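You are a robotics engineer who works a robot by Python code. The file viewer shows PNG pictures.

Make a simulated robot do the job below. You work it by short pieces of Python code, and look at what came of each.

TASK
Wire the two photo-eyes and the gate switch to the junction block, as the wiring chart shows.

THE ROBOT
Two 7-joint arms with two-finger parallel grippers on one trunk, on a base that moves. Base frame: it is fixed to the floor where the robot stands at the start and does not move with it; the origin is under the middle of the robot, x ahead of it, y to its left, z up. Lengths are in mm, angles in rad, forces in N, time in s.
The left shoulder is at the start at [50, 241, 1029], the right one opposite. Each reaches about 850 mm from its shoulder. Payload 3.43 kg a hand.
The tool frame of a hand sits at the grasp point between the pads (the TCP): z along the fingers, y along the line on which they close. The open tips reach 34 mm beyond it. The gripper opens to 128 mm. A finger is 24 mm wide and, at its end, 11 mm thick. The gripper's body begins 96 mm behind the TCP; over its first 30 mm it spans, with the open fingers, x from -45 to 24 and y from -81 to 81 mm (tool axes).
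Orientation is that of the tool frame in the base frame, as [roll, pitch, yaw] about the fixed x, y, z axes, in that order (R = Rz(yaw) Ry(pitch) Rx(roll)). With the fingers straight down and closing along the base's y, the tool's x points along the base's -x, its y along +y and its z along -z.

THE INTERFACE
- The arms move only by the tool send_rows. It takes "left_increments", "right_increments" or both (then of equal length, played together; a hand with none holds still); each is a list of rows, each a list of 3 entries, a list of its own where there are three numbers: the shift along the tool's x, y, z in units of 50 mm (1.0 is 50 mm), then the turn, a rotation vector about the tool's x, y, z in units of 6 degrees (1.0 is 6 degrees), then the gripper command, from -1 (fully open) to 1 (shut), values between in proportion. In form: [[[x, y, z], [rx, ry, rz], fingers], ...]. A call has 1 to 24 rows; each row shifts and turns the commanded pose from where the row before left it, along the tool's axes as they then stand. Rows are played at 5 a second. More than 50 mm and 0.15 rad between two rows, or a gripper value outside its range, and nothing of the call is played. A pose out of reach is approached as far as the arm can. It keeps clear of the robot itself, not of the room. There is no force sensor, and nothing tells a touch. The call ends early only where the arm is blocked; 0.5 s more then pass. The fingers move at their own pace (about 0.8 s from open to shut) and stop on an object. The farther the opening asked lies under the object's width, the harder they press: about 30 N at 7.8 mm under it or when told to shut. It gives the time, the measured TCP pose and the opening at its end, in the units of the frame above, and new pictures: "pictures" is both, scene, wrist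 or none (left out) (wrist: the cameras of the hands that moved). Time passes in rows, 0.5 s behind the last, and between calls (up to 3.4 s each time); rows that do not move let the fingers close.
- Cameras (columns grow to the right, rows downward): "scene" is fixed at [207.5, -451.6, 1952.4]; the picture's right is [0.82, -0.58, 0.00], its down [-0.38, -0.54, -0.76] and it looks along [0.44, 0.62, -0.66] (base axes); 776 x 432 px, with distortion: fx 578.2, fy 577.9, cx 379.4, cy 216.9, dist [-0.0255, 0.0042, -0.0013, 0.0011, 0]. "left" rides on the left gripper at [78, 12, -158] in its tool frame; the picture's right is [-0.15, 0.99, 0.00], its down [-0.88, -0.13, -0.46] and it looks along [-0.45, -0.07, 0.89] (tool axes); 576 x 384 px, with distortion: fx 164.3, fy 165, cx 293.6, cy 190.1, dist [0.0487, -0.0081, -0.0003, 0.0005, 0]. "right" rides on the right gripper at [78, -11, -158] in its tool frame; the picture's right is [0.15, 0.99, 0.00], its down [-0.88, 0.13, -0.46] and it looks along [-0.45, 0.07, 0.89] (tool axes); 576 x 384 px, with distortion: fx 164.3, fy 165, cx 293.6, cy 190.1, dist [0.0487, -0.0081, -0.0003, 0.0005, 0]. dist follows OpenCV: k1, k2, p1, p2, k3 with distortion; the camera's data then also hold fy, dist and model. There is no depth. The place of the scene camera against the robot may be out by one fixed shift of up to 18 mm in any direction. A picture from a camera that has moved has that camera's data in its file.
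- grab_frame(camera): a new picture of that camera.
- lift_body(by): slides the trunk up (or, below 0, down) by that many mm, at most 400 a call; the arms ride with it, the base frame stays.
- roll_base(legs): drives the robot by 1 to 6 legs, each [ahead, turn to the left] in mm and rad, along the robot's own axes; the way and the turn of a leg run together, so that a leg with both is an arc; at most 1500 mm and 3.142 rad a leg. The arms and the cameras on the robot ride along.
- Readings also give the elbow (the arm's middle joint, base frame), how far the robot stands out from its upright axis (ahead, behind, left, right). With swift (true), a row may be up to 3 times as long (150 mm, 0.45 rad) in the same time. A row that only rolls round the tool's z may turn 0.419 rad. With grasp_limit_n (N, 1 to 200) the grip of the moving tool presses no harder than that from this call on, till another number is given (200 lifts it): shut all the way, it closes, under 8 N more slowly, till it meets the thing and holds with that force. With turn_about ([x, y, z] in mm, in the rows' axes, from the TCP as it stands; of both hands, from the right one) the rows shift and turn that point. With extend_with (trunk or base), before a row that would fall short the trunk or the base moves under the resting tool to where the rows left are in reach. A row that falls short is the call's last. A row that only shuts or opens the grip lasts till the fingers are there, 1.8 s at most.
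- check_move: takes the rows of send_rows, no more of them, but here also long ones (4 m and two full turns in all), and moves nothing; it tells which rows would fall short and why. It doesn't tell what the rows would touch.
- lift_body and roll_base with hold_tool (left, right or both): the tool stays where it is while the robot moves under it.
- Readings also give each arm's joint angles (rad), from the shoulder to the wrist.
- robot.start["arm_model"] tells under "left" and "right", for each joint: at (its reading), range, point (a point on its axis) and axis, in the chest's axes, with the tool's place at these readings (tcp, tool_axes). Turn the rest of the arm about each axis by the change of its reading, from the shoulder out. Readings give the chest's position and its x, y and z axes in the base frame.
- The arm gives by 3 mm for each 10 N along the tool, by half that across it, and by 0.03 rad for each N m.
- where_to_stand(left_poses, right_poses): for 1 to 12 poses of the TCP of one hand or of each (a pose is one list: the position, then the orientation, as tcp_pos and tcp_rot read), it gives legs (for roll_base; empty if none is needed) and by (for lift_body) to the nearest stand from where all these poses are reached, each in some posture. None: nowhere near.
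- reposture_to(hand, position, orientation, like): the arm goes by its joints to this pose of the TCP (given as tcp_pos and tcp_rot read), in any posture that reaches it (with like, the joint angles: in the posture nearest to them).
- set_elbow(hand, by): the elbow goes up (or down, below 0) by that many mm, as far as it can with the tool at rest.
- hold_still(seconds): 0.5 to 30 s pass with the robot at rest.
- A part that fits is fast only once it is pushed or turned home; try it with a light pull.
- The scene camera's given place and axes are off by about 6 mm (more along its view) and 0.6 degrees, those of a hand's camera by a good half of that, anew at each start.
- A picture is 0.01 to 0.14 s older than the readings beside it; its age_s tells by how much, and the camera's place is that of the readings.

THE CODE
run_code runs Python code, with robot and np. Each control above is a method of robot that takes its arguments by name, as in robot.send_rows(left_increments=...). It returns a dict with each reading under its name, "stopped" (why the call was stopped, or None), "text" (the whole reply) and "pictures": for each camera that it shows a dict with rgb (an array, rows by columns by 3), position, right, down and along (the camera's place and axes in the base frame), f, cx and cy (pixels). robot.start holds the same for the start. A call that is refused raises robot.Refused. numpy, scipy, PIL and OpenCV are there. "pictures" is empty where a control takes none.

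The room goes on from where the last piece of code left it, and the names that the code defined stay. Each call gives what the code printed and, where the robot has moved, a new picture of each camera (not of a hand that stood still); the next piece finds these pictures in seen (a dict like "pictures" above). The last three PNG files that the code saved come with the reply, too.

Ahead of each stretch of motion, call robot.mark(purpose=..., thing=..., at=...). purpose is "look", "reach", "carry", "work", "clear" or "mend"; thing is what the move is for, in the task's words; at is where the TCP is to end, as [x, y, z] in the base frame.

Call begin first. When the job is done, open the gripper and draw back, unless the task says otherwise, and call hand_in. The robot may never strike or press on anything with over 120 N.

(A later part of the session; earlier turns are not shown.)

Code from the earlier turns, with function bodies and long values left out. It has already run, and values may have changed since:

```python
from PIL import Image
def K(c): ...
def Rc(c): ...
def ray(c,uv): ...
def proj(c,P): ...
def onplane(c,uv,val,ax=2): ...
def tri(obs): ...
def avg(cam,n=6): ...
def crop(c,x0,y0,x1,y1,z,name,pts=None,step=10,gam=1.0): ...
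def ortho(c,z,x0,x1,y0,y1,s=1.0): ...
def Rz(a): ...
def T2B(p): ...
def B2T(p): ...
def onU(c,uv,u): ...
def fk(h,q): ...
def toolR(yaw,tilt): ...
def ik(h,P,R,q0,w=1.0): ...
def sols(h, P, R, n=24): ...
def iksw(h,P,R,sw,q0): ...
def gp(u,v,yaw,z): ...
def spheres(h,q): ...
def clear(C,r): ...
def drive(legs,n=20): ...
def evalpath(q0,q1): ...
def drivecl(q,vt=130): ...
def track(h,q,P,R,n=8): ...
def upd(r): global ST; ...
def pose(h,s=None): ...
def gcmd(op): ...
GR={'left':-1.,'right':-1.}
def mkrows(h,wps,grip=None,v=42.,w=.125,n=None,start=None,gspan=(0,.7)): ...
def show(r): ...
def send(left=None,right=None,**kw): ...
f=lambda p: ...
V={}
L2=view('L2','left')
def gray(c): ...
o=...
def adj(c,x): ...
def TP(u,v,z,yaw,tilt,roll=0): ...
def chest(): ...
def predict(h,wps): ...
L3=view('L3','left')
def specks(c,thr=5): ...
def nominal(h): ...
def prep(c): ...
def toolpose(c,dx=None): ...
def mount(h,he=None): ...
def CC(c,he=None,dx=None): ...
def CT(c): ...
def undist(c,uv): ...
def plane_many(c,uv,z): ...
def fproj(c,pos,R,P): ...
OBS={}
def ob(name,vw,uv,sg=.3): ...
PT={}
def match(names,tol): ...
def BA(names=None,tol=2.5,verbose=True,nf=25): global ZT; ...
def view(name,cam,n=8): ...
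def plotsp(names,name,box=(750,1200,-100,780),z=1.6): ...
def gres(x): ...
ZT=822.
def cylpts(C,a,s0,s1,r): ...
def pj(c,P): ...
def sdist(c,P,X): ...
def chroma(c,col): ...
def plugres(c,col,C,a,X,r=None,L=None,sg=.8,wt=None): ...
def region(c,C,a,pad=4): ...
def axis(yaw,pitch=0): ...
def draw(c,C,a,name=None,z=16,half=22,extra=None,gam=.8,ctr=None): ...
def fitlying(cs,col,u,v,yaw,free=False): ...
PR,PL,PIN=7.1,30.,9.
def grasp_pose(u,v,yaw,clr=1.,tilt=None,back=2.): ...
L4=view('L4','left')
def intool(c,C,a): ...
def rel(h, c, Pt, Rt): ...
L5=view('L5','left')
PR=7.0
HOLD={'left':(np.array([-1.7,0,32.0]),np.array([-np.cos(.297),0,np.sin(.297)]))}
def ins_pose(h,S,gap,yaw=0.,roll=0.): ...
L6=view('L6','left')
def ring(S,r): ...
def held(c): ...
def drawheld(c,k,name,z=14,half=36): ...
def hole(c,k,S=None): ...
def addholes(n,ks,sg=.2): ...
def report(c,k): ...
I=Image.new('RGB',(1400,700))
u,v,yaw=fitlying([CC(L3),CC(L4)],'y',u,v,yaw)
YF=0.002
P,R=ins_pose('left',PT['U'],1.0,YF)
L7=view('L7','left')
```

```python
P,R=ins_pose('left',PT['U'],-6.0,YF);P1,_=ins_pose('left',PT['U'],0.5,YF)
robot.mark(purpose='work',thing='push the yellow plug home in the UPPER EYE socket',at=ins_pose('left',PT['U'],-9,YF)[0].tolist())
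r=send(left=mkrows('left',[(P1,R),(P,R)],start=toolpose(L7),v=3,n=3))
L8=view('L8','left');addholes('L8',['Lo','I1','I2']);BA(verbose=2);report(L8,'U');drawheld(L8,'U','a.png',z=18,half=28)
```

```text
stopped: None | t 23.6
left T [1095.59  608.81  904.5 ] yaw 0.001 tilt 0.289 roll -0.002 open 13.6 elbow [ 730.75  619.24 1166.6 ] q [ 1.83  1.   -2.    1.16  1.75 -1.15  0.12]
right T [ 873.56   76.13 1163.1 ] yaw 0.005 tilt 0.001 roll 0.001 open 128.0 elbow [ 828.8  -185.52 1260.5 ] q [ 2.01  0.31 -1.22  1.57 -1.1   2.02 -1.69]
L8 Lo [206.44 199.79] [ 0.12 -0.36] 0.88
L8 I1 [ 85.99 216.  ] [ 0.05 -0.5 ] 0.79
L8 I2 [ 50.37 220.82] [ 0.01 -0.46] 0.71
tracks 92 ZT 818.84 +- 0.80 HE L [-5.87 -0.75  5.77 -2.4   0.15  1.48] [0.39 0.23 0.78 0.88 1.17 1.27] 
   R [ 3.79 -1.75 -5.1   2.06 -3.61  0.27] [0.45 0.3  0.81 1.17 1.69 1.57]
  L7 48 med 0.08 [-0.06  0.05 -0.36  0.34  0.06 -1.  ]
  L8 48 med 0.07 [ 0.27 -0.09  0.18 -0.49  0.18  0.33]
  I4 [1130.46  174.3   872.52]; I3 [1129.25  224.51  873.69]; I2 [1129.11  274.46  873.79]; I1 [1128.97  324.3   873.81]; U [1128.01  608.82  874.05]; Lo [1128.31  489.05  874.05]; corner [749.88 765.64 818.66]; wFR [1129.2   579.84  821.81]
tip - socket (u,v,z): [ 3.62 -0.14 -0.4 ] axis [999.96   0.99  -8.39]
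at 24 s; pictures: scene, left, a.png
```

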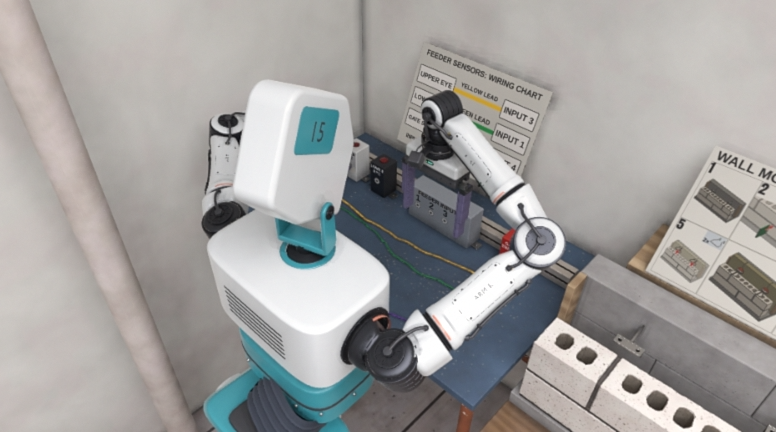

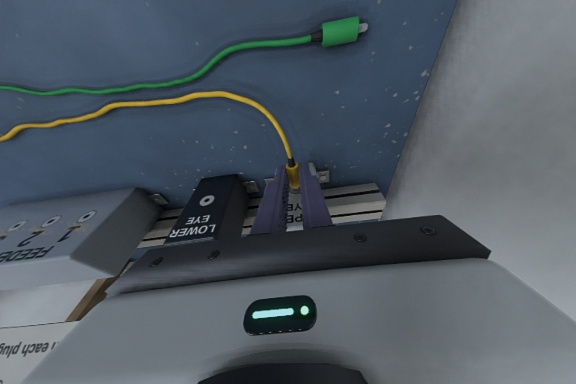

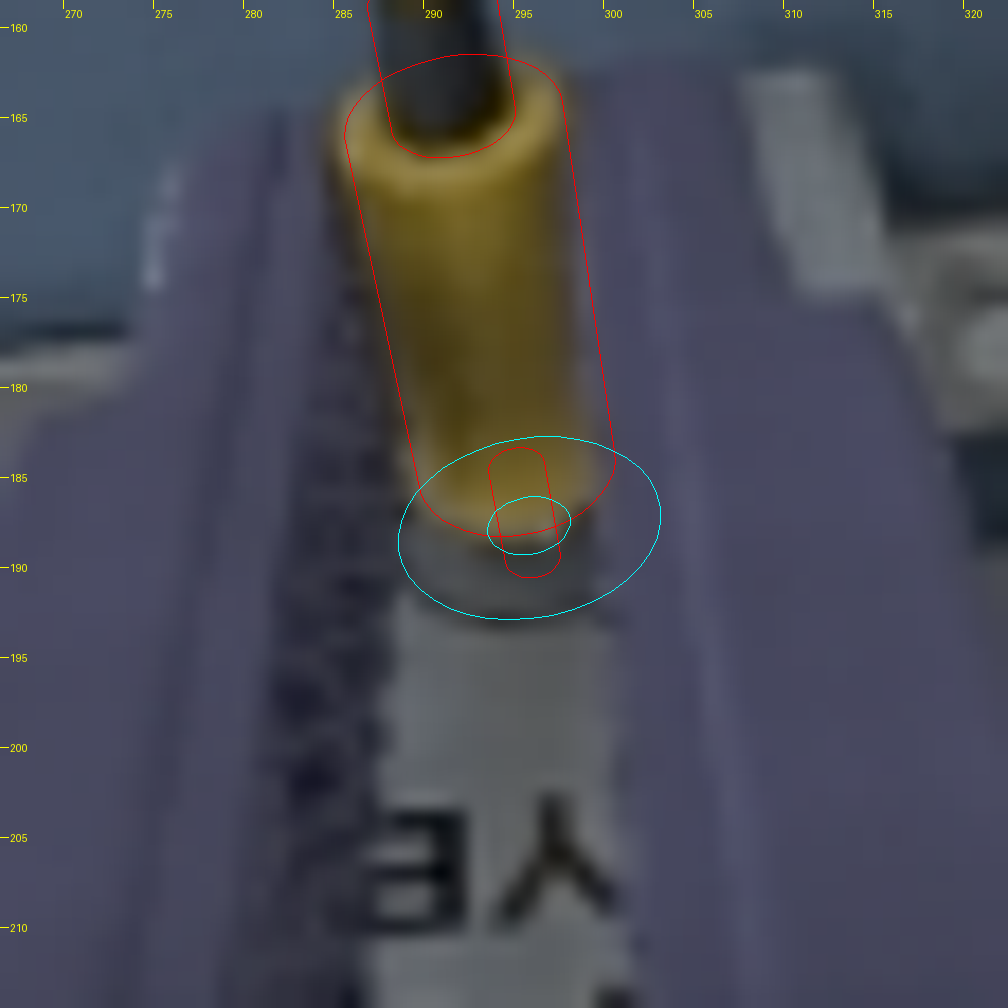

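```python
def shift(h,d,n=3,grip=None,**kw):
    P,R=pose(h);g=GR[h] if grip is None else grip
    return [[(R.T@np.array(d,float)/n/50).tolist(),[0,0,0],g]]*n
r=send(left=shift('left',6*axis(YF)))
L9=view('L9','left');addholes('L9',['Lo','I1','I2']);BA(verbose=2);report(L9,'U');drawheld(L9,'U','a.png',z=18,half=28)
```

```text
stopped: None | t 24.5
left T [1099.64  608.13  904.4 ] yaw 0.001 tilt 0.281 roll -0.001 open 13.6 elbow [ 737.19  618.82 1166.1 ] q [ 1.82  0.98 -1.99  1.13  1.76 -1.16  0.1 ]
right T [ 872.97   76.25 1162.6 ] yaw 0.005 tilt 0.001 roll 0.001 open 128.0 elbow [ 828.8  -185.52 1260.5 ] q [ 2.01  0.31 -1.22  1.57 -1.1   2.02 -1.69]
L9 Lo [205.39 198.56] [0.19 0.02] 0.88
L9 I1 [ 83.63 215.2 ] [-0.3   0.15] 0.77
L9 I2 [ 47.87 220.03] [-0.29  0.13] 0.69
tracks 95 ZT 818.85 +- 0.79 HE L [-5.9  -0.78  5.8  -2.5   0.13  1.44] [0.38 0.23 0.77 0.87 1.15 1.26] 
   R [ 3.76 -1.74 -5.06  2.07 -3.6   0.26] [0.45 0.3  0.81 1.17 1.68 1.57]
  L8 50 med 0.07 [ 0.25 -0.04  0.22 -0.62  0.17  0.18]
  L9 51 med 0.08 [ 0.02 -0.22 -0.16  0.49 -0.02  0.59]
  I4 [1130.49  174.33  872.52]; I3 [1129.25  224.53  873.71]; I2 [1129.14  274.48  873.81]; I1 [1128.99  324.32  873.85]; U [1128.03  608.86  874.06]; Lo [1128.34  489.11  874.02]; corner [749.89 765.66 818.68]; wFR [1129.22  579.9   821.79]
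tip - socket (u,v,z): [ 6.2   0.   -0.55] axis [999.89   0.54 -14.95]
at 24 s; pictures: scene, a.png
```

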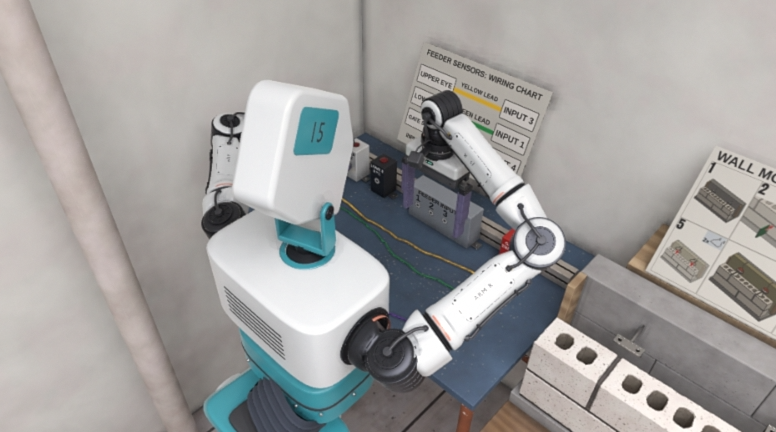

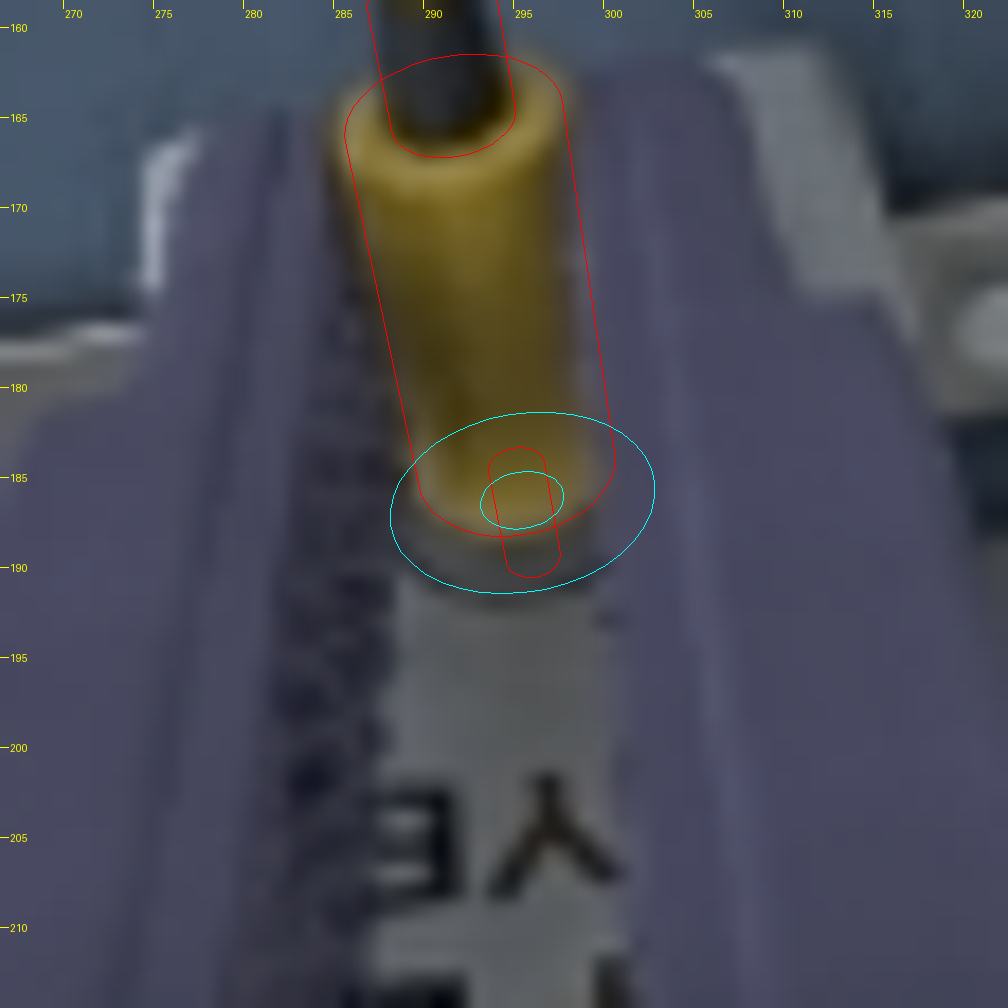

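```python
r=send(left=shift('left',4*axis(YF),2))
L10=view('L10','left');addholes('L10',['Lo','I1','I2']);BA(verbose=2);report(L10,'U');drawheld(L10,'U','a.png',z=18,half=28)
for n in('L6','L7','L8','L9','L10'): print(n,B2T(toolpose(V[n])[0]))
```

```text
stopped: None | t 25.1
left T [1103.84  609.36  903.5 ] yaw 0.001 tilt 0.282 roll 0.002 open 13.6 elbow [ 741.05  615.03 1162.  ] q [ 1.81  0.96 -1.99  1.1   1.76 -1.16  0.1 ]
right T [ 873.07   76.23 1162.6 ] yaw 0.005 tilt 0.001 roll 0.001 open 128.0 elbow [ 828.8  -185.52 1260.5 ] q [ 2.01  0.31 -1.22  1.57 -1.1   2.02 -1.69]
L10 Lo [203.57 196.54] [ 0.87 -0.08] 0.88
L10 I1 [ 80.1  213.28] [ 1.49 -0.43] 0.75
L10 I2 [ 43.56 218.32] [ 1.46 -0.4 ] 0.72
tracks 96 ZT 818.67 +- 0.78 HE L [-5.9  -0.79  5.8  -2.4   0.25  1.36] [0.37 0.23 0.77 0.86 1.13 1.26] 
   R [ 3.75 -1.71 -5.05  2.17 -3.51  0.34] [0.44 0.3  0.81 1.17 1.67 1.57]
  L9 51 med 0.08 [ 0.08 -0.09 -0.23  0.67 -0.01  0.53]
  L10 47 med 0.07 [-0.32 -0.67  0.41 -0.68  0.17  0.43]
  I4 [1130.51  174.28  872.47]; I3 [1129.36  224.48  873.56]; I2 [1129.24  274.45  873.65]; I1 [1129.09  324.32  873.67]; U [1128.14  608.95  873.94]; Lo [1128.48  489.13  873.87]; corner [749.88 765.73 818.51]; wFR [1129.37  580.    821.58]
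tip - socket (u,v,z): [10.25  0.02 -0.5 ] axis [999.89   1.37 -14.43]
L6 [1080.64  610.13  904.02]
L7 [1091.31  608.33  903.69]
L8 [1097.01  608.9   903.85]
L9 [1099.82  608.99  903.92]
L10 [1103.89  608.9   903.9 ]
at 25 s; pictures: scene, left, a.png
```

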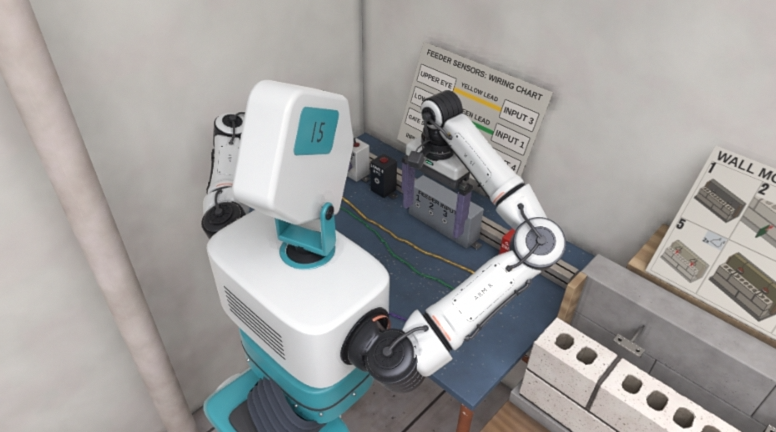

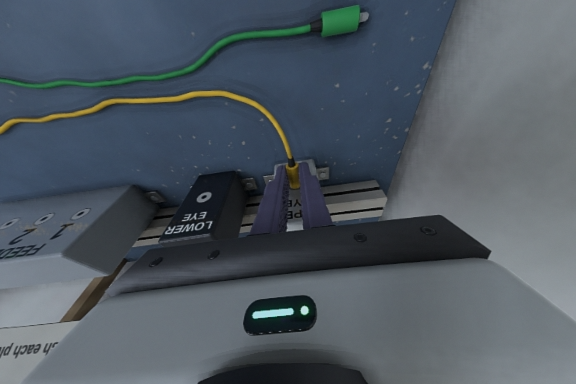

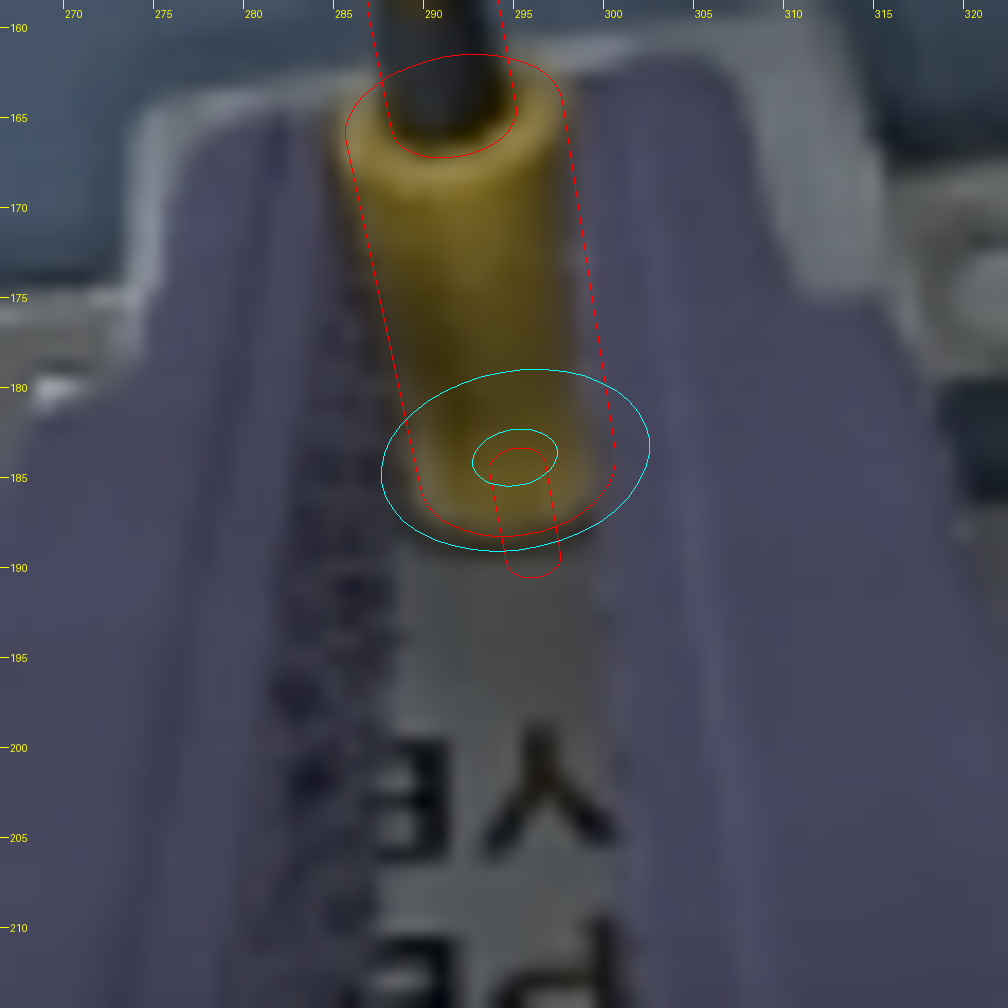

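```python
r=send(left=shift('left',3*axis(YF),2))
L11=view('L11','left');addholes('L11',['Lo','I1','I2']);BA(verbose=2);report(L11,'U');drawheld(L11,'U','a.png',z=18,half=28)
for n in('L9','L10','L11'): print(n,B2T(toolpose(V[n])[0]))
```

```text
stopped: None | t 25.6
left T [1104.06  609.43  903.7 ] yaw -0.001 tilt 0.275 roll 0.001 open 13.6 elbow [ 740.7   611.63 1164.6 ] q [ 1.81  0.96 -1.99  1.09  1.77 -1.17  0.09]
right T [ 872.56   76.22 1162.8 ] yaw 0.005 tilt 0.003 roll 0.001 open 128.0 elbow [ 828.8  -185.52 1260.5 ] q [ 2.01  0.31 -1.22  1.57 -1.1   2.02 -1.69]
L11 Lo [203.63 196.56] [0.46 0.06] 0.88
L11 I1 [ 80.61 213.35] [ 0.86 -0.13] 0.76
L11 I2 [ 44.26 218.39] [ 0.81 -0.1 ] 0.7
tracks 99 ZT 818.57 +- 0.78 HE L [-5.87 -0.8   5.78 -2.31  0.39  1.38] [0.37 0.23 0.77 0.84 1.11 1.25] 
   R [ 3.78 -1.7  -5.07  2.26 -3.43  0.41] [0.44 0.3  0.81 1.16 1.66 1.56]
  L10 49 med 0.08 [-0.25 -0.6   0.34 -0.81  0.03  0.21]
  L11 56 med 0.07 [-0.44 -0.29  0.3  -0.42  0.31  0.47]
  I4 [1130.48  174.21  872.46]; I3 [1129.39  224.41  873.49]; I2 [1129.25  274.4   873.59]; I1 [1129.11  324.27  873.58]; U [1128.22  608.97  873.87]; Lo [1128.54  489.1   873.78]; corner [749.86 765.78 818.39]; wFR [1129.45  580.01  821.43]
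tip - socket (u,v,z): [10.31  0.07 -0.59] axis [999.78  -0.54 -21.08]
L9 [1099.9   609.02  903.87]
L10 [1103.97  608.96  903.83]
L11 [1104.22  609.07  903.96]
at 26 s; pictures: scene, a.png
```

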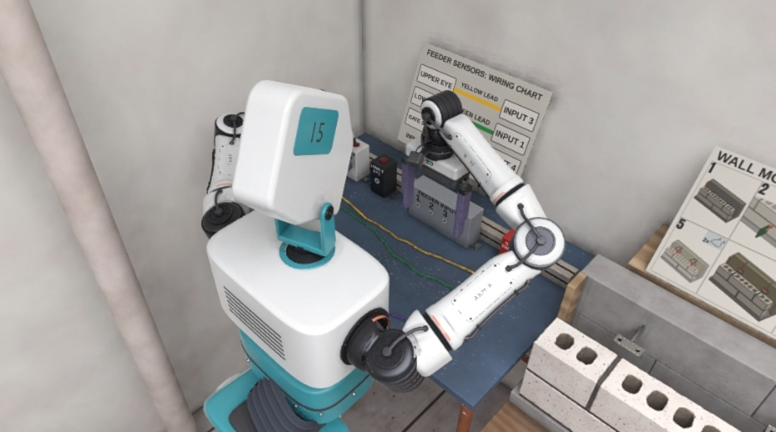

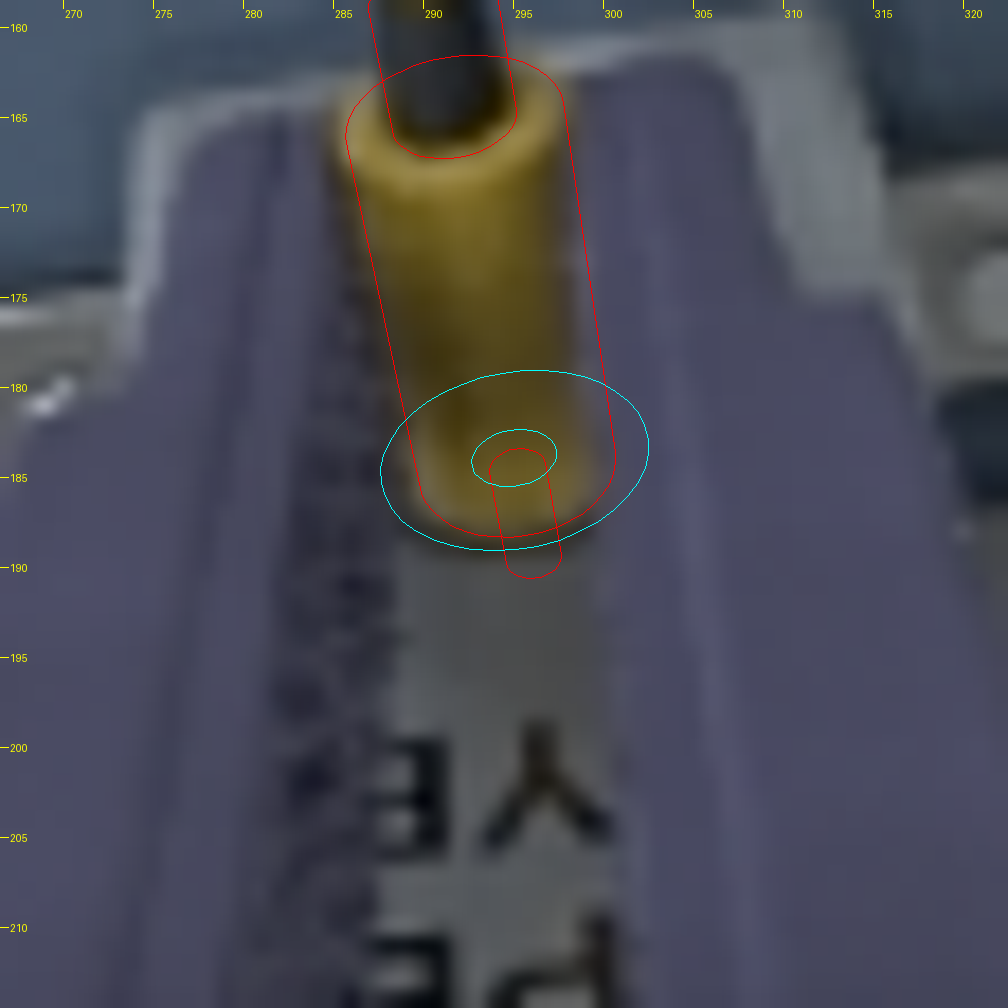

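```python
robot.mark(purpose='work',thing='light pull on the yellow plug in the UPPER EYE',at=ins_pose('left',PT['U'],-10,YF)[0].tolist())
r=send(left=shift('left',-10.4*axis(YF),3))
L12=view('L12','left');addholes('L12',['Lo','I1','I2']);BA(verbose=2);report(L12,'U');drawheld(L12,'U','a.png',z=18,half=28)
```

```text
stopped: None | t 26.5
left T [1103.53  609.32  903.  ] yaw 0.002 tilt 0.297 roll 0.002 open 13.6 elbow [ 733.69  619.69 1161.5 ] q [ 1.82  0.99 -1.99  1.14  1.74 -1.15  0.12]
right T [ 875.03   75.85 1162.1 ] yaw 0.005 tilt -0.001 roll 0.001 open 128.0 elbow [ 828.8  -185.52 1260.5 ] q [ 2.01  0.31 -1.22  1.57 -1.1   2.02 -1.69]
L12 Lo [203.44 196.6 ] [ 0.21 -0.21] 0.88
L12 I1 [ 79.24 213.59] [ 0.58 -0.27] 0.76
L12 I2 [ 42.57 218.63] [ 0.71 -0.28] 0.71
tracks 101 ZT 818.52 +- 0.78 HE L [-5.88 -0.79  5.77 -2.25  0.46  1.4 ] [0.37 0.23 0.77 0.84 1.1  1.25] 
   R [ 3.78 -1.7  -5.08  2.27 -3.39  0.43] [0.43 0.3  0.81 1.16 1.66 1.56]
  L11 57 med 0.08 [-0.41 -0.3   0.23 -0.42  0.32  0.49]
  L12 46 med 0.10 [-0.2   0.03  0.56  0.03  0.13 -0.  ]
  I4 [1130.47  174.19  872.45]; I3 [1129.41  224.38  873.44]; I2 [1129.27  274.37  873.54]; I1 [1129.13  324.26  873.53]; U [1128.22  608.95  873.84]; Lo [1128.56  489.08  873.72]; corner [749.86 765.81 818.32]; wFR [1129.47  580.01  821.38]
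tip - socket (u,v,z): [10.4   0.01 -0.5 ] axis [1000.      2.46   -0.63]
at 27 s; pictures: scene, a.png
```

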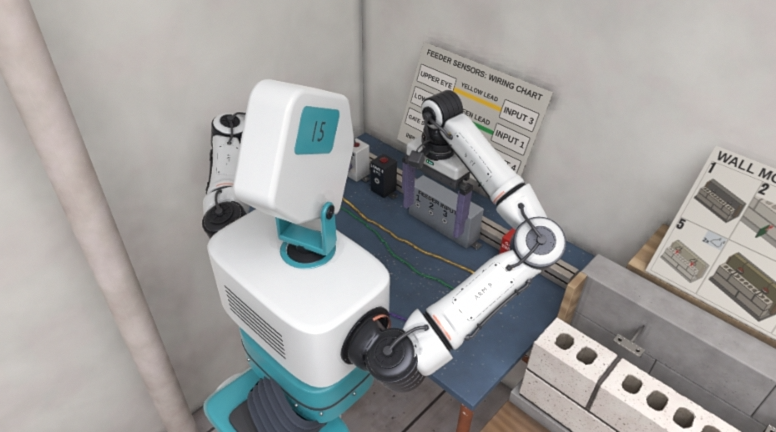

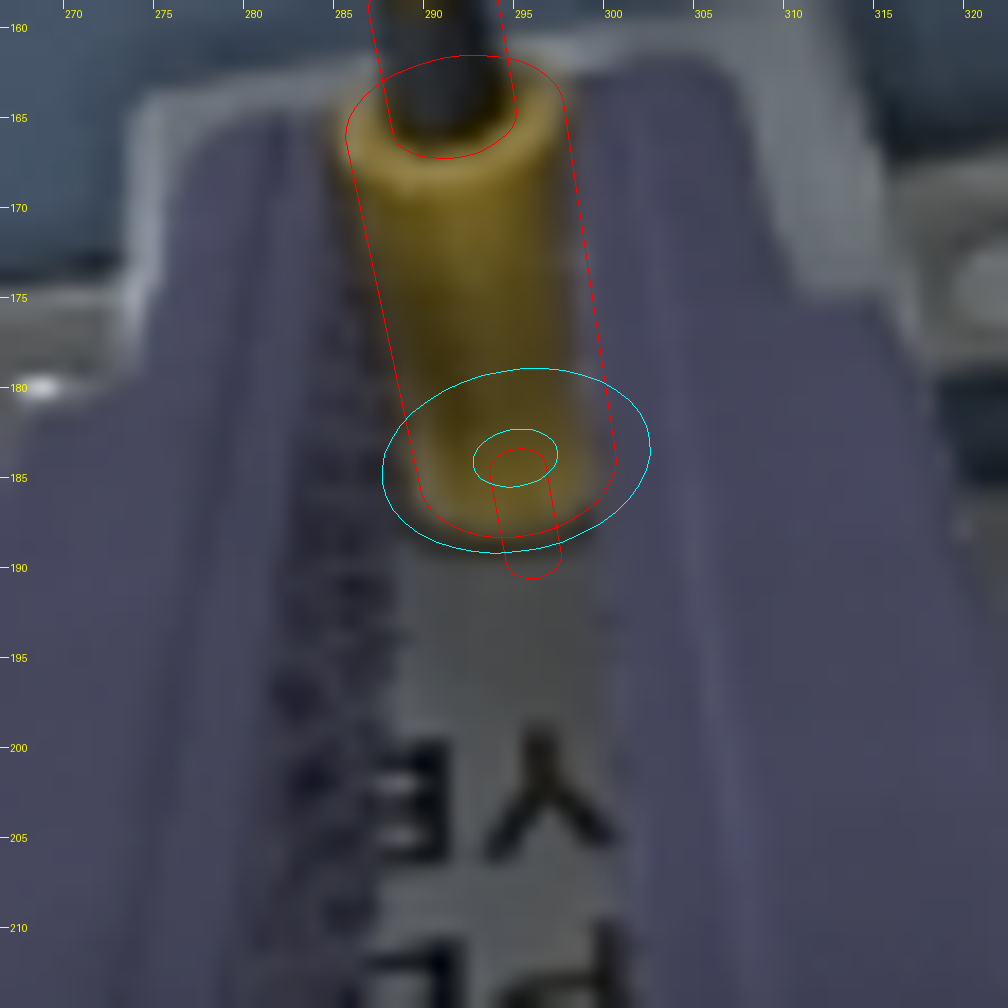

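```python
r=send(left=shift('left',-1.5*axis(YF),1))
L13=view('L13','left');addholes('L13',['Lo','I1','I2']);BA(verbose=2);report(L13,'U')
R3=view('R3','right');BA(verbose=1)
c=CC(R3);ortho(c,ZT+7,750,1250,-150,850,.75).save('a.png')
```

```text
stopped: None | t 27.0
left T [1102.56  607.98  904.  ] yaw 0.002 tilt 0.302 roll 0.002 open 13.6 elbow [ 733.61  624.59 1163.  ] q [ 1.82  0.99 -1.99  1.15  1.74 -1.14  0.12]
right T [ 875.37   75.99 1162.  ] yaw 0.005 tilt -0.001 roll 0.001 open 128.0 elbow [ 828.8  -185.52 1260.5 ] q [ 2.01  0.31 -1.22  1.57 -1.1   2.02 -1.69]
L13 Lo [203.49 196.65] [-0.39  0.03] 0.88
L13 I1 [ 79.48 213.7 ] [-0.47  0.13] 0.77
L13 I2 [ 42.84 218.77] [-0.49  0.16] 0.72
tracks 102 ZT 818.56 +- 0.78 HE L [-5.87 -0.77  5.78 -2.26  0.42  1.44] [0.36 0.23 0.77 0.84 1.09 1.25] 
   R [ 3.79 -1.71 -5.08  2.23 -3.43  0.4 ] [0.43 0.3  0.81 1.16 1.66 1.56]
  L12 47 med 0.10 [-0.21 -0.01  0.58 -0.01  0.13  0.08]
  L13 47 med 0.07 [ 0.15  0.37 -0.08  0.22 -0.02 -0.53]
  I4 [1130.46  174.2   872.45]; I3 [1129.38  224.4   873.46]; I2 [1129.25  274.38  873.57]; I1 [1129.1   324.26  873.56]; U [1128.18  608.92  873.85]; Lo [1128.52  489.07  873.75]; corner [749.87 765.8  818.35]; wFR [1129.43  579.97  821.44]
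tip - socket (u,v,z): [10.36  0.02 -0.41] axis [999.99   1.62   5.2 ]
tracks 170 ZT 818.58 +- 0.78 HE L [-5.88 -0.8   5.7  -2.34  0.49  1.36] [0.36 0.22 0.76 0.83 1.08 1.22] 
   R [ 3.76 -1.63 -5.14  2.54 -3.27  0.78] [0.43 0.28 0.8  1.06 1.52 1.44]
  L2 34 med 0.07 [ 0.08  0.18  0.03 -0.16 -0.15 -0.06]
  R2 81 med 0.08 [-0.04 -0.18  0.09 -0.24  0.02 -0.26]
  L3 47 med 0.11 [-0.64 -0.01  0.28  0.15  0.4  -0.37]
  L4 44 med 0.08 [ 0.29  0.77 -0.5   0.16 -0.16 -0.15]
  L5 43 med 0.08 [ 0.73 -0.75  0.29  0.14 -0.1   0.39]
  L6 52 med 0.10 [-0.54  0.23 -0.27  0.25  0.07  0.07]
  L7 50 med 0.07 [ 0.06  0.23 -0.51  0.42  0.04 -1.21]
  L8 51 med 0.07 [ 0.4   0.07  0.06 -0.3   0.16  0.21]
  L9 52 med 0.09 [ 0.16 -0.07 -0.35  0.57 -0.23  0.46]
  L10 49 med 0.07 [-0.23 -0.65  0.29 -0.79  0.04  0.35]
  L11 57 med 0.08 [-0.42 -0.34  0.24 -0.45  0.32  0.56]
  L12 47 med 0.10 [-0.21 -0.01  0.58 -0.01  0.12  0.08]
  L13 47 med 0.07 [ 0.15  0.38 -0.08  0.21 -0.02 -0.53]
  R3 76 med 0.07 [ 0.19  0.15 -0.14  0.07 -0.22  0.16]
  I4 [1130.76  174.02  872.22]; I3 [1129.43  224.3   873.48]; I2 [1129.29  274.3   873.58]; I1 [1129.14  324.19  873.57]; U [1128.18  608.92  873.88]; Lo [1128.54  489.04  873.78]; corner [749.9  765.55 818.45]; wFR [1129.45  579.98  821.41]
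at 27 s; pictures: scene, a.png
```

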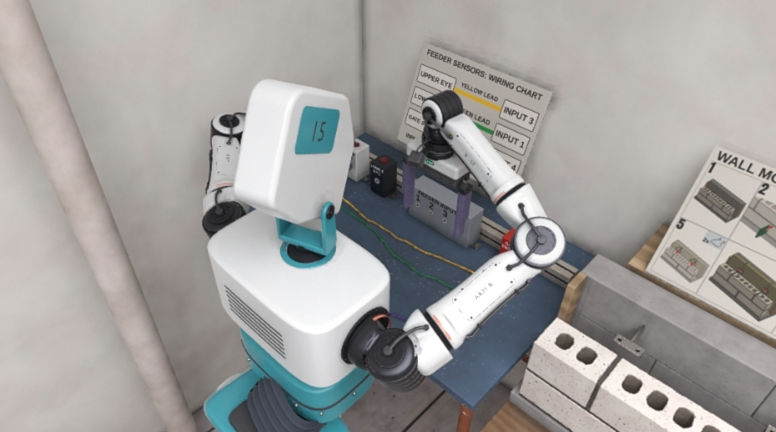

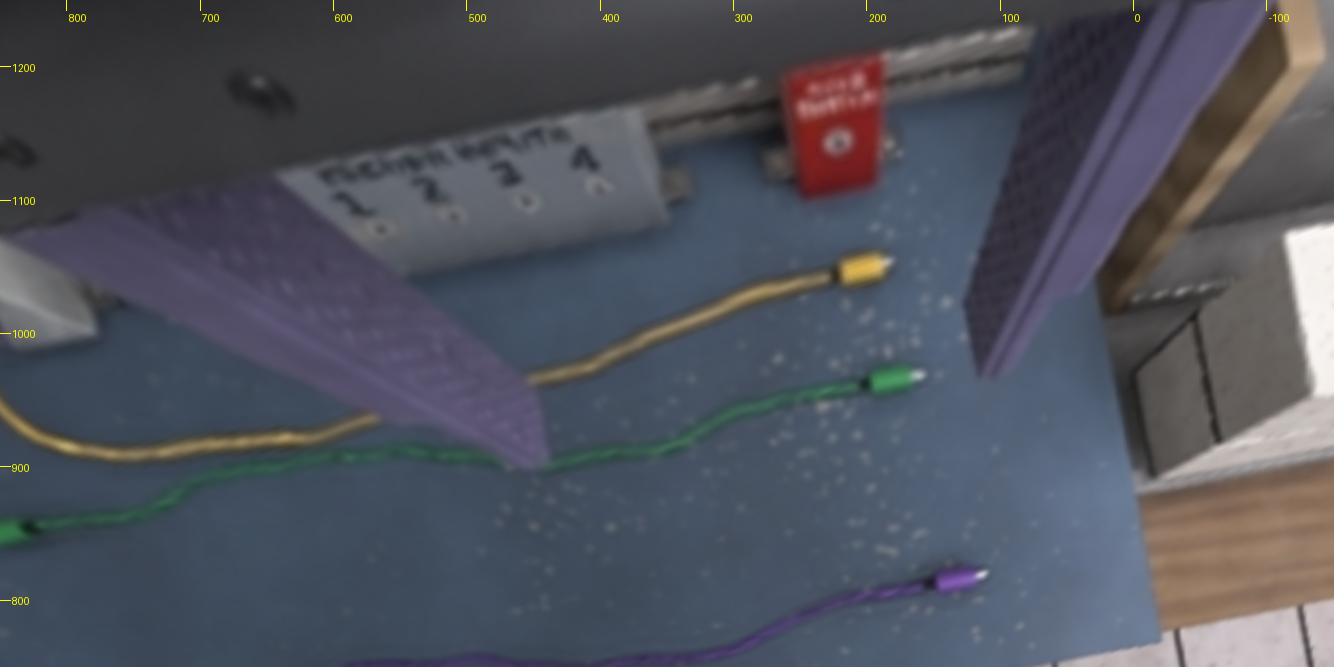

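```python
c=CC(R3);p=B2T(onplane(c,pj(c,[1048,202,ZT+7])[0],ZT+7));yR=fitlying([c],'y',p[0],p[1],-1.6)
gL=fitlying([CC(L6),CC(L7)],'g',995,669,1.55)
print('gate',onU(c,(262.5,214.3),1129.8))
def hover(u,v,yaw,hgt=85,side=0):
    P,R=grasp_pose(u,v,yaw);return P+[0,0,hgt]+T2B([side,0,0]),R
P0,R0_=toolpose(L13)
wl=[(P0+T2B([-8,0,35]),R0_),hover(*gL,95)]
wr=[hover(*yR,85,-12)]
predict('left',wl);predict('right',wr)
rl=[[[0,0,0],[0,0,0],gcmd(34)]]
GR['left']=gcmd(34)
robot.mark(purpose='clear',thing='yellow plug in the UPPER EYE',at=wl[0][0].tolist())
r=send(left=rl)
rr=mkrows('right',wr,grip=gcmd(34));rl=mkrows('left',wl,v=32);n=max(len(rr),len(rl));rr=mkrows('right',wr,grip=gcmd(34),n=n);rl=mkrows('left',wl,v=32,n=n)
print(n,robot.check_move(left_increments=rl,right_increments=rr)['text'])
robot.mark(purpose='reach',thing='yellow lead, right plug (right hand); left hand draws back toward the green plug',at=wr[0][0].tolist())
r=send(left=rl,right=rr)
L14=view('L14','left');R4=view('R4','right')
crop(R4,150,20,450,250,4,'a.png',step=20);crop(L14,120,40,420,250,4,'b.png',step=20)
```

```text
y u 1067.76 v 2.12 yaw -1.560 r 7.33 L 28.51 blur 1.20
g u 993.90 v 667.70 yaw 1.551 r 7.09 L 29.27 blur 1.44
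gate [1129.8     7.51  873.07]
  pred [ 1.9   1.02 -1.98  1.19  1.73 -1.22  0.13] 0.0 elbow [ 725.28  625.59 1175.43]
  pred [ 2.05  1.1  -2.09  1.41  1.5  -1.58  1.8 ] 0.0 elbow [ 696.57  639.77 1188.4 ]
  pred [ 1.73  0.19 -1.71  1.14 -1.56  1.77 -0.65] 0.0 elbow [ 863.78 -148.97 1172.88]
stopped: None | t 27.7
left T [1100.49  608.89  903.8 ] yaw 0.001 tilt 0.295 roll 0.003 open 34.7 elbow [ 732.47  620.74 1162.8 ] q [ 1.82  0.99 -1.99  1.15  1.74 -1.15  0.12]
right T [ 874.52   75.85 1162.2 ] yaw 0.005 tilt -0.001 roll 0.001 open 128.0 elbow [ 828.8  -185.52 1260.5 ] q [ 2.01  0.31 -1.22  1.57 -1.1   2.02 -1.69]
15 every row is in reach
stopped: None | t 31.3
left T [993.72 656.39 949.8 ] yaw 1.551 tilt 0.300 roll -0.003 open 34.7 elbow [ 694.03  638.58 1193.  ] q [ 2.06  1.1  -2.12  1.41  1.51 -1.57  1.8 ]
right T [1055.41   14.47  940.  ] yaw -1.559 tilt 0.296 roll 0.001 open 34.0 elbow [ 857.42 -139.17 1205.5 ] q [ 1.85  0.15 -1.93  1.14 -1.36  1.64 -0.67]
at 31 s; pictures: scene, right, left, a.png, b.png
```

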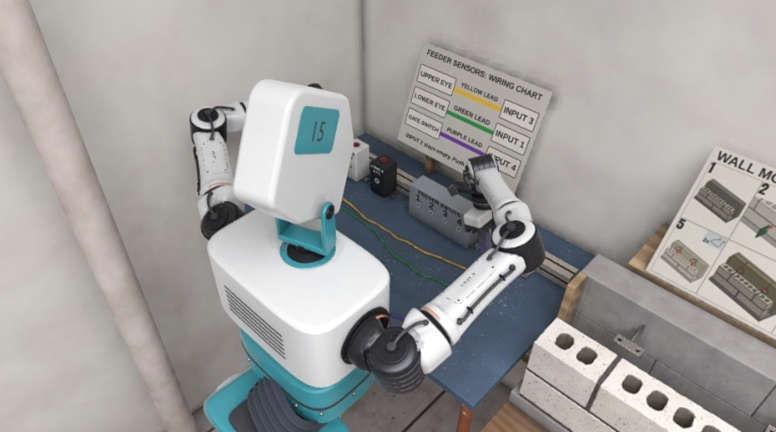

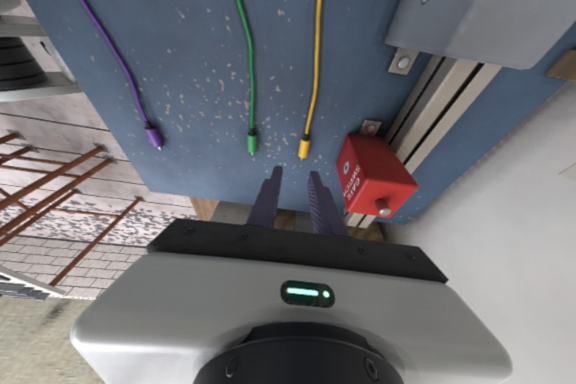

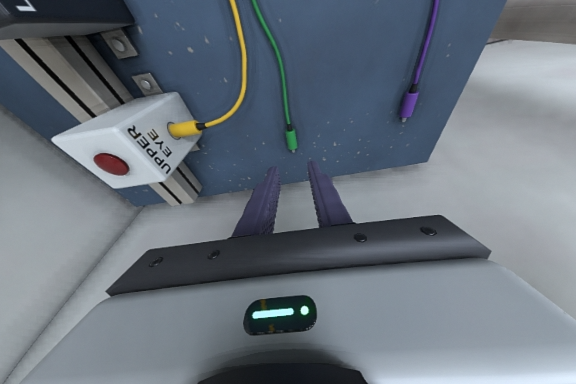

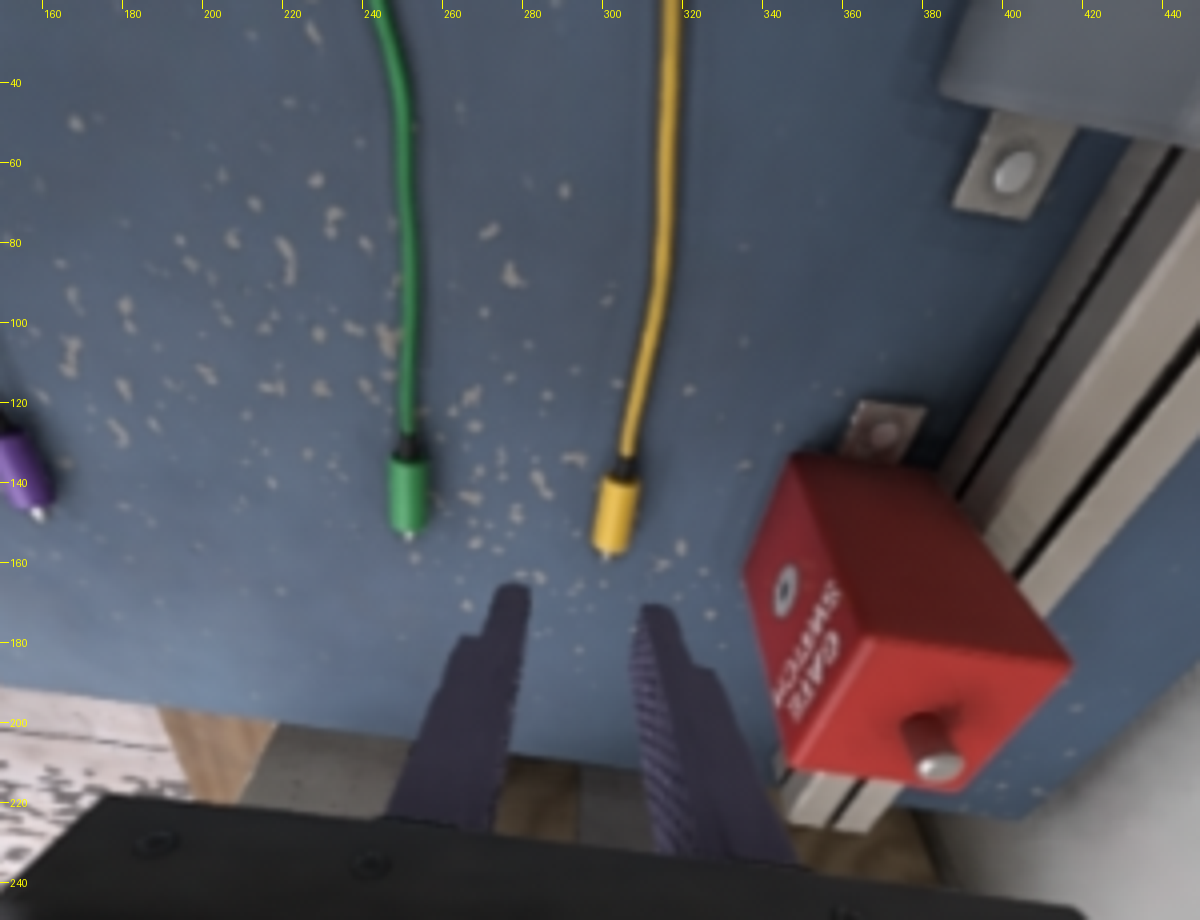

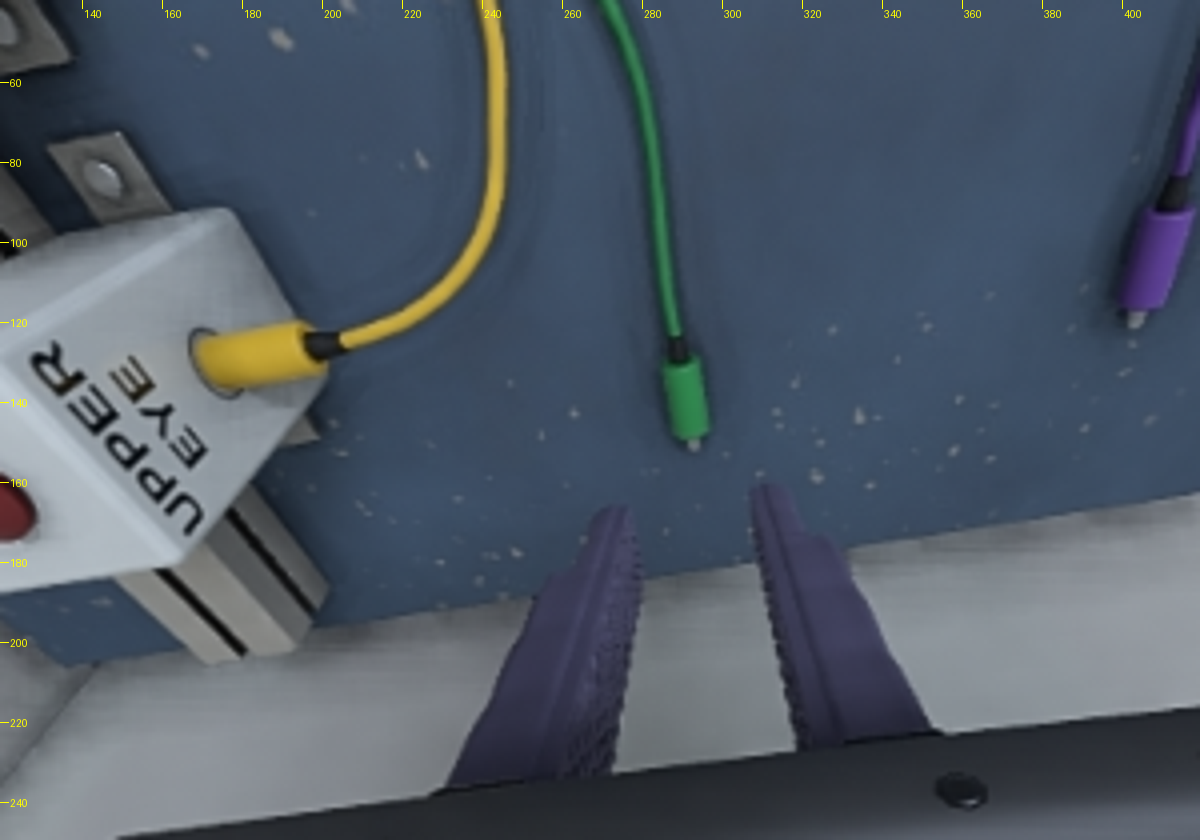

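```python
PT['G']=T2B([1129.8,8,873.3])
for n in('R2','R3','R4'): addholes(n,['G'],.3)
BA(verbose=False,tol=3);BA(verbose=3)
c=CC(R4);yR=fitlying([c],'y',*yR);gR=fitlying([c],'g',985,-10,-1.57);pR=fitlying([c],'p',830,-25,-1.57)
print('gate top',onU(c,(367,179),1129.8),onU(c,(347.5,210.5),1129.8))
for z in(930,931.5):print('plunger base',B2T(onplane(c,(381,201.5),z)), 'back corner',B2T(onplane(c,(417.5,185),z)))
pb=B2T(onplane(c,(381,201.5),931));print('plunger top',onU(c,(384.2,210.7),pb[0]))
ct=CT(R4)
for p in[(176,218.5),(146,250),(420,246),(447,279),(72,332),(512,365),(100,300)]:
    o_,d=ray(ct,p);print(p,o_+d*(23.5-o_[0])/d[0])
P,R=grasp_pose(*yR,1.);print(B2T(P))
for x in(-45,-20,0,24): print([B2T(P+R@np.array([x,y,-96])) for y in(-81,81)])
draw(c,T2B([yR[0],yR[1],ZT+PR]),axis(yR[2]),'a.png',z=18,half=26)
```

```text
R2 G [262.32 214.  ] [ 0.03 -0.47] 0.01
R3 G [262.83 213.71] [ 0.2  -0.65] 0.1
R4 G [345.56 167.2 ] [-1.28 -0.02] 0.29
tracks 181 ZT 818.56 +- 0.77 HE L [-5.92 -0.63  5.36 -2.06  0.87  2.76] [0.33 0.2  0.71 0.75 0.95 1.05] 
   R [ 3.67 -1.6  -5.66  2.46 -1.1   1.85] [0.39 0.25 0.73 0.85 1.13 1.15]
  R3 81 med 0.11 [ 0.22  0.11 -0.14  0.01 -0.26  0.18]
  L14 56 med 0.11 [-0.54 -0.16  0.45 -0.16 -0.12  0.83]
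  R4 50 med 0.07 [ 0.21  0.37  0.07  0.4  -0.18 -0.23]
  I4 [1129.73  173.58  872.71]; I3 [1128.95  223.77  873.47]; I2 [1128.89  273.83  873.58]; I1 [1128.82  323.77  873.57]; U [1128.26  608.88  873.97]; Lo [1128.44  488.87  873.83]; corner [749.69 766.37 818.48]; wFR [1129.57  580.01  821.15]
y u 1066.82 v 1.40 yaw -1.545 r 7.40 L 27.00 blur 1.34
g u 980.73 v -4.30 yaw -1.598 r 7.11 L 27.57 blur 1.30
p u 824.00 v -23.22 yaw -1.565 r 6.97 L 26.96 blur 1.45
gate top [1129.8    37.06  933.51] [1129.8   -18.13  932.85]
plunger base [1164.56    3.64  930.  ] back corner [1188.42   36.12  930.  ]
plunger base [1163.27    5.06  931.5 ] back corner [1186.88   37.21  931.5 ]
plunger top [1163.7     3.08  944.23]
(176, 218.5) [ 23.5  -63.17 -97.41]
(146, 250) [  23.5   -61.99 -116.86]
(420, 246) [ 23.5   64.35 -96.56]
(447, 279) [  23.5    62.71 -115.46]
(72, 332) [  23.5   -59.63 -142.09]
(512, 365) [  23.5    58.81 -142.03]
(100, 300) [  23.5   -60.49 -134.72]
[1066.51   13.34  855.58]
[array([985.92,  -3.68, 960.55]), array([1147.87,    0.43,  960.55])]
[array([985.31,  20.22, 953.24]), array([1147.26,   24.33,  953.24])]
[array([984.83,  39.34, 947.39]), array([1146.78,   43.45,  947.39])]
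[array([984.24,  62.28, 940.37]), array([1146.19,   66.4 ,  940.37])]
at 31 s; pictures: a.png
```

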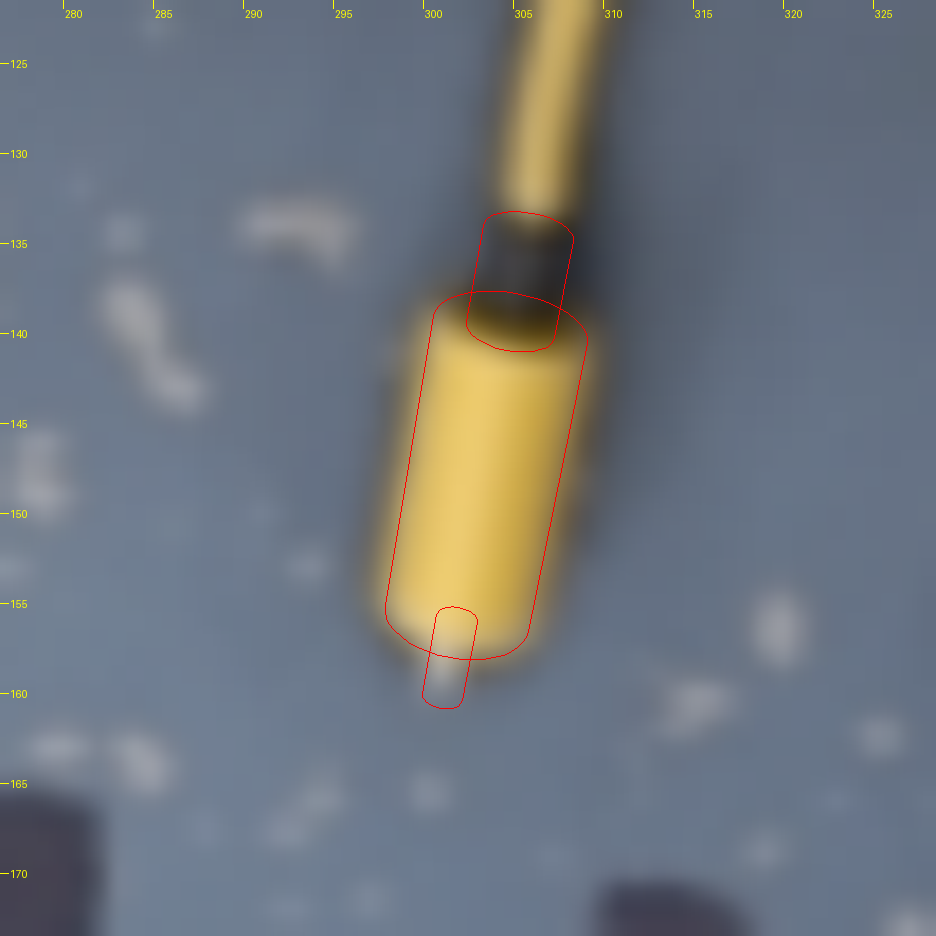

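```python
P,R=grasp_pose(*yR,1.6)
robot.mark(purpose='reach',thing='yellow lead, right plug',at=P.tolist())
r=send(right=mkrows('right',[(P+[0,0,28],R),(P,R)],v=30,start=toolpose(R4)))
R5=view('R5','right');addholes('R5',['G']);BA(verbose=2)
c=CC(R5);yR=fitlying([c],'y',*yR);draw(c,T2B([yR[0],yR[1],ZT+PR]),axis(yR[2]),'a.png',z=14,half=36)
def clr(c):
    P,R=toolpose(c);return (P+R@np.array([12,0,34]))[2]-ZT
print(intool(R5,T2B([yR[0],yR[1],ZT+PR]),axis(yR[2])),'tip clearance',clr(R5))
```

```text
stopped: None | t 32.5
left T [993.89 656.26 949.7 ] yaw 1.549 tilt 0.298 roll -0.004 open 34.7 elbow [ 694.03  638.58 1193.  ] q [ 2.06  1.1  -2.12  1.41  1.51 -1.57  1.8 ]
right T [1066.95   14.1   857.  ] yaw -1.548 tilt 0.296 roll -0.001 open 34.0 elbow [ 864.13 -128.03 1158.2 ] q [ 1.7   0.12 -1.99  1.07 -1.45  1.52 -0.68]
R5 G [349.46 210.84] [-0.6  -0.31] 0.51
tracks 256 ZT 818.55 +- 0.76 HE L [-5.96 -0.65  5.4  -2.13  0.94  2.73] [0.32 0.2  0.71 0.75 0.94 1.03] 
   R [ 3.6  -1.57 -5.6   2.54 -1.12  1.72] [0.37 0.25 0.72 0.79 1.03 1.11]
  R4 124 med 0.09 [ 0.25  0.6   0.12  0.5  -0.31  0.18]
  R5 115 med 0.06 [-0.01 -0.33  0.04 -0.1   0.25 -0.6 ]
  I4 [1129.76  173.66  872.67]; I3 [1128.98  223.84  873.43]; I2 [1128.9   273.9   873.55]; I1 [1128.83  323.83  873.55]; U [1128.26  608.89  873.95]; Lo [1128.45  488.89  873.81]; corner [749.68 766.4  818.43]; wFR [1129.57  580.03  821.13]; G [1128.17    9.14  874.38]
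y u 1066.85 v 1.75 yaw -1.553 r 7.32 L 27.10 blur 1.35
(array([-2.19, -0.07, 33.98]), array([-0.96, -0.  ,  0.29])) tip clearance 2.8373542581514357
at 32 s; pictures: scene, right, a.png
```

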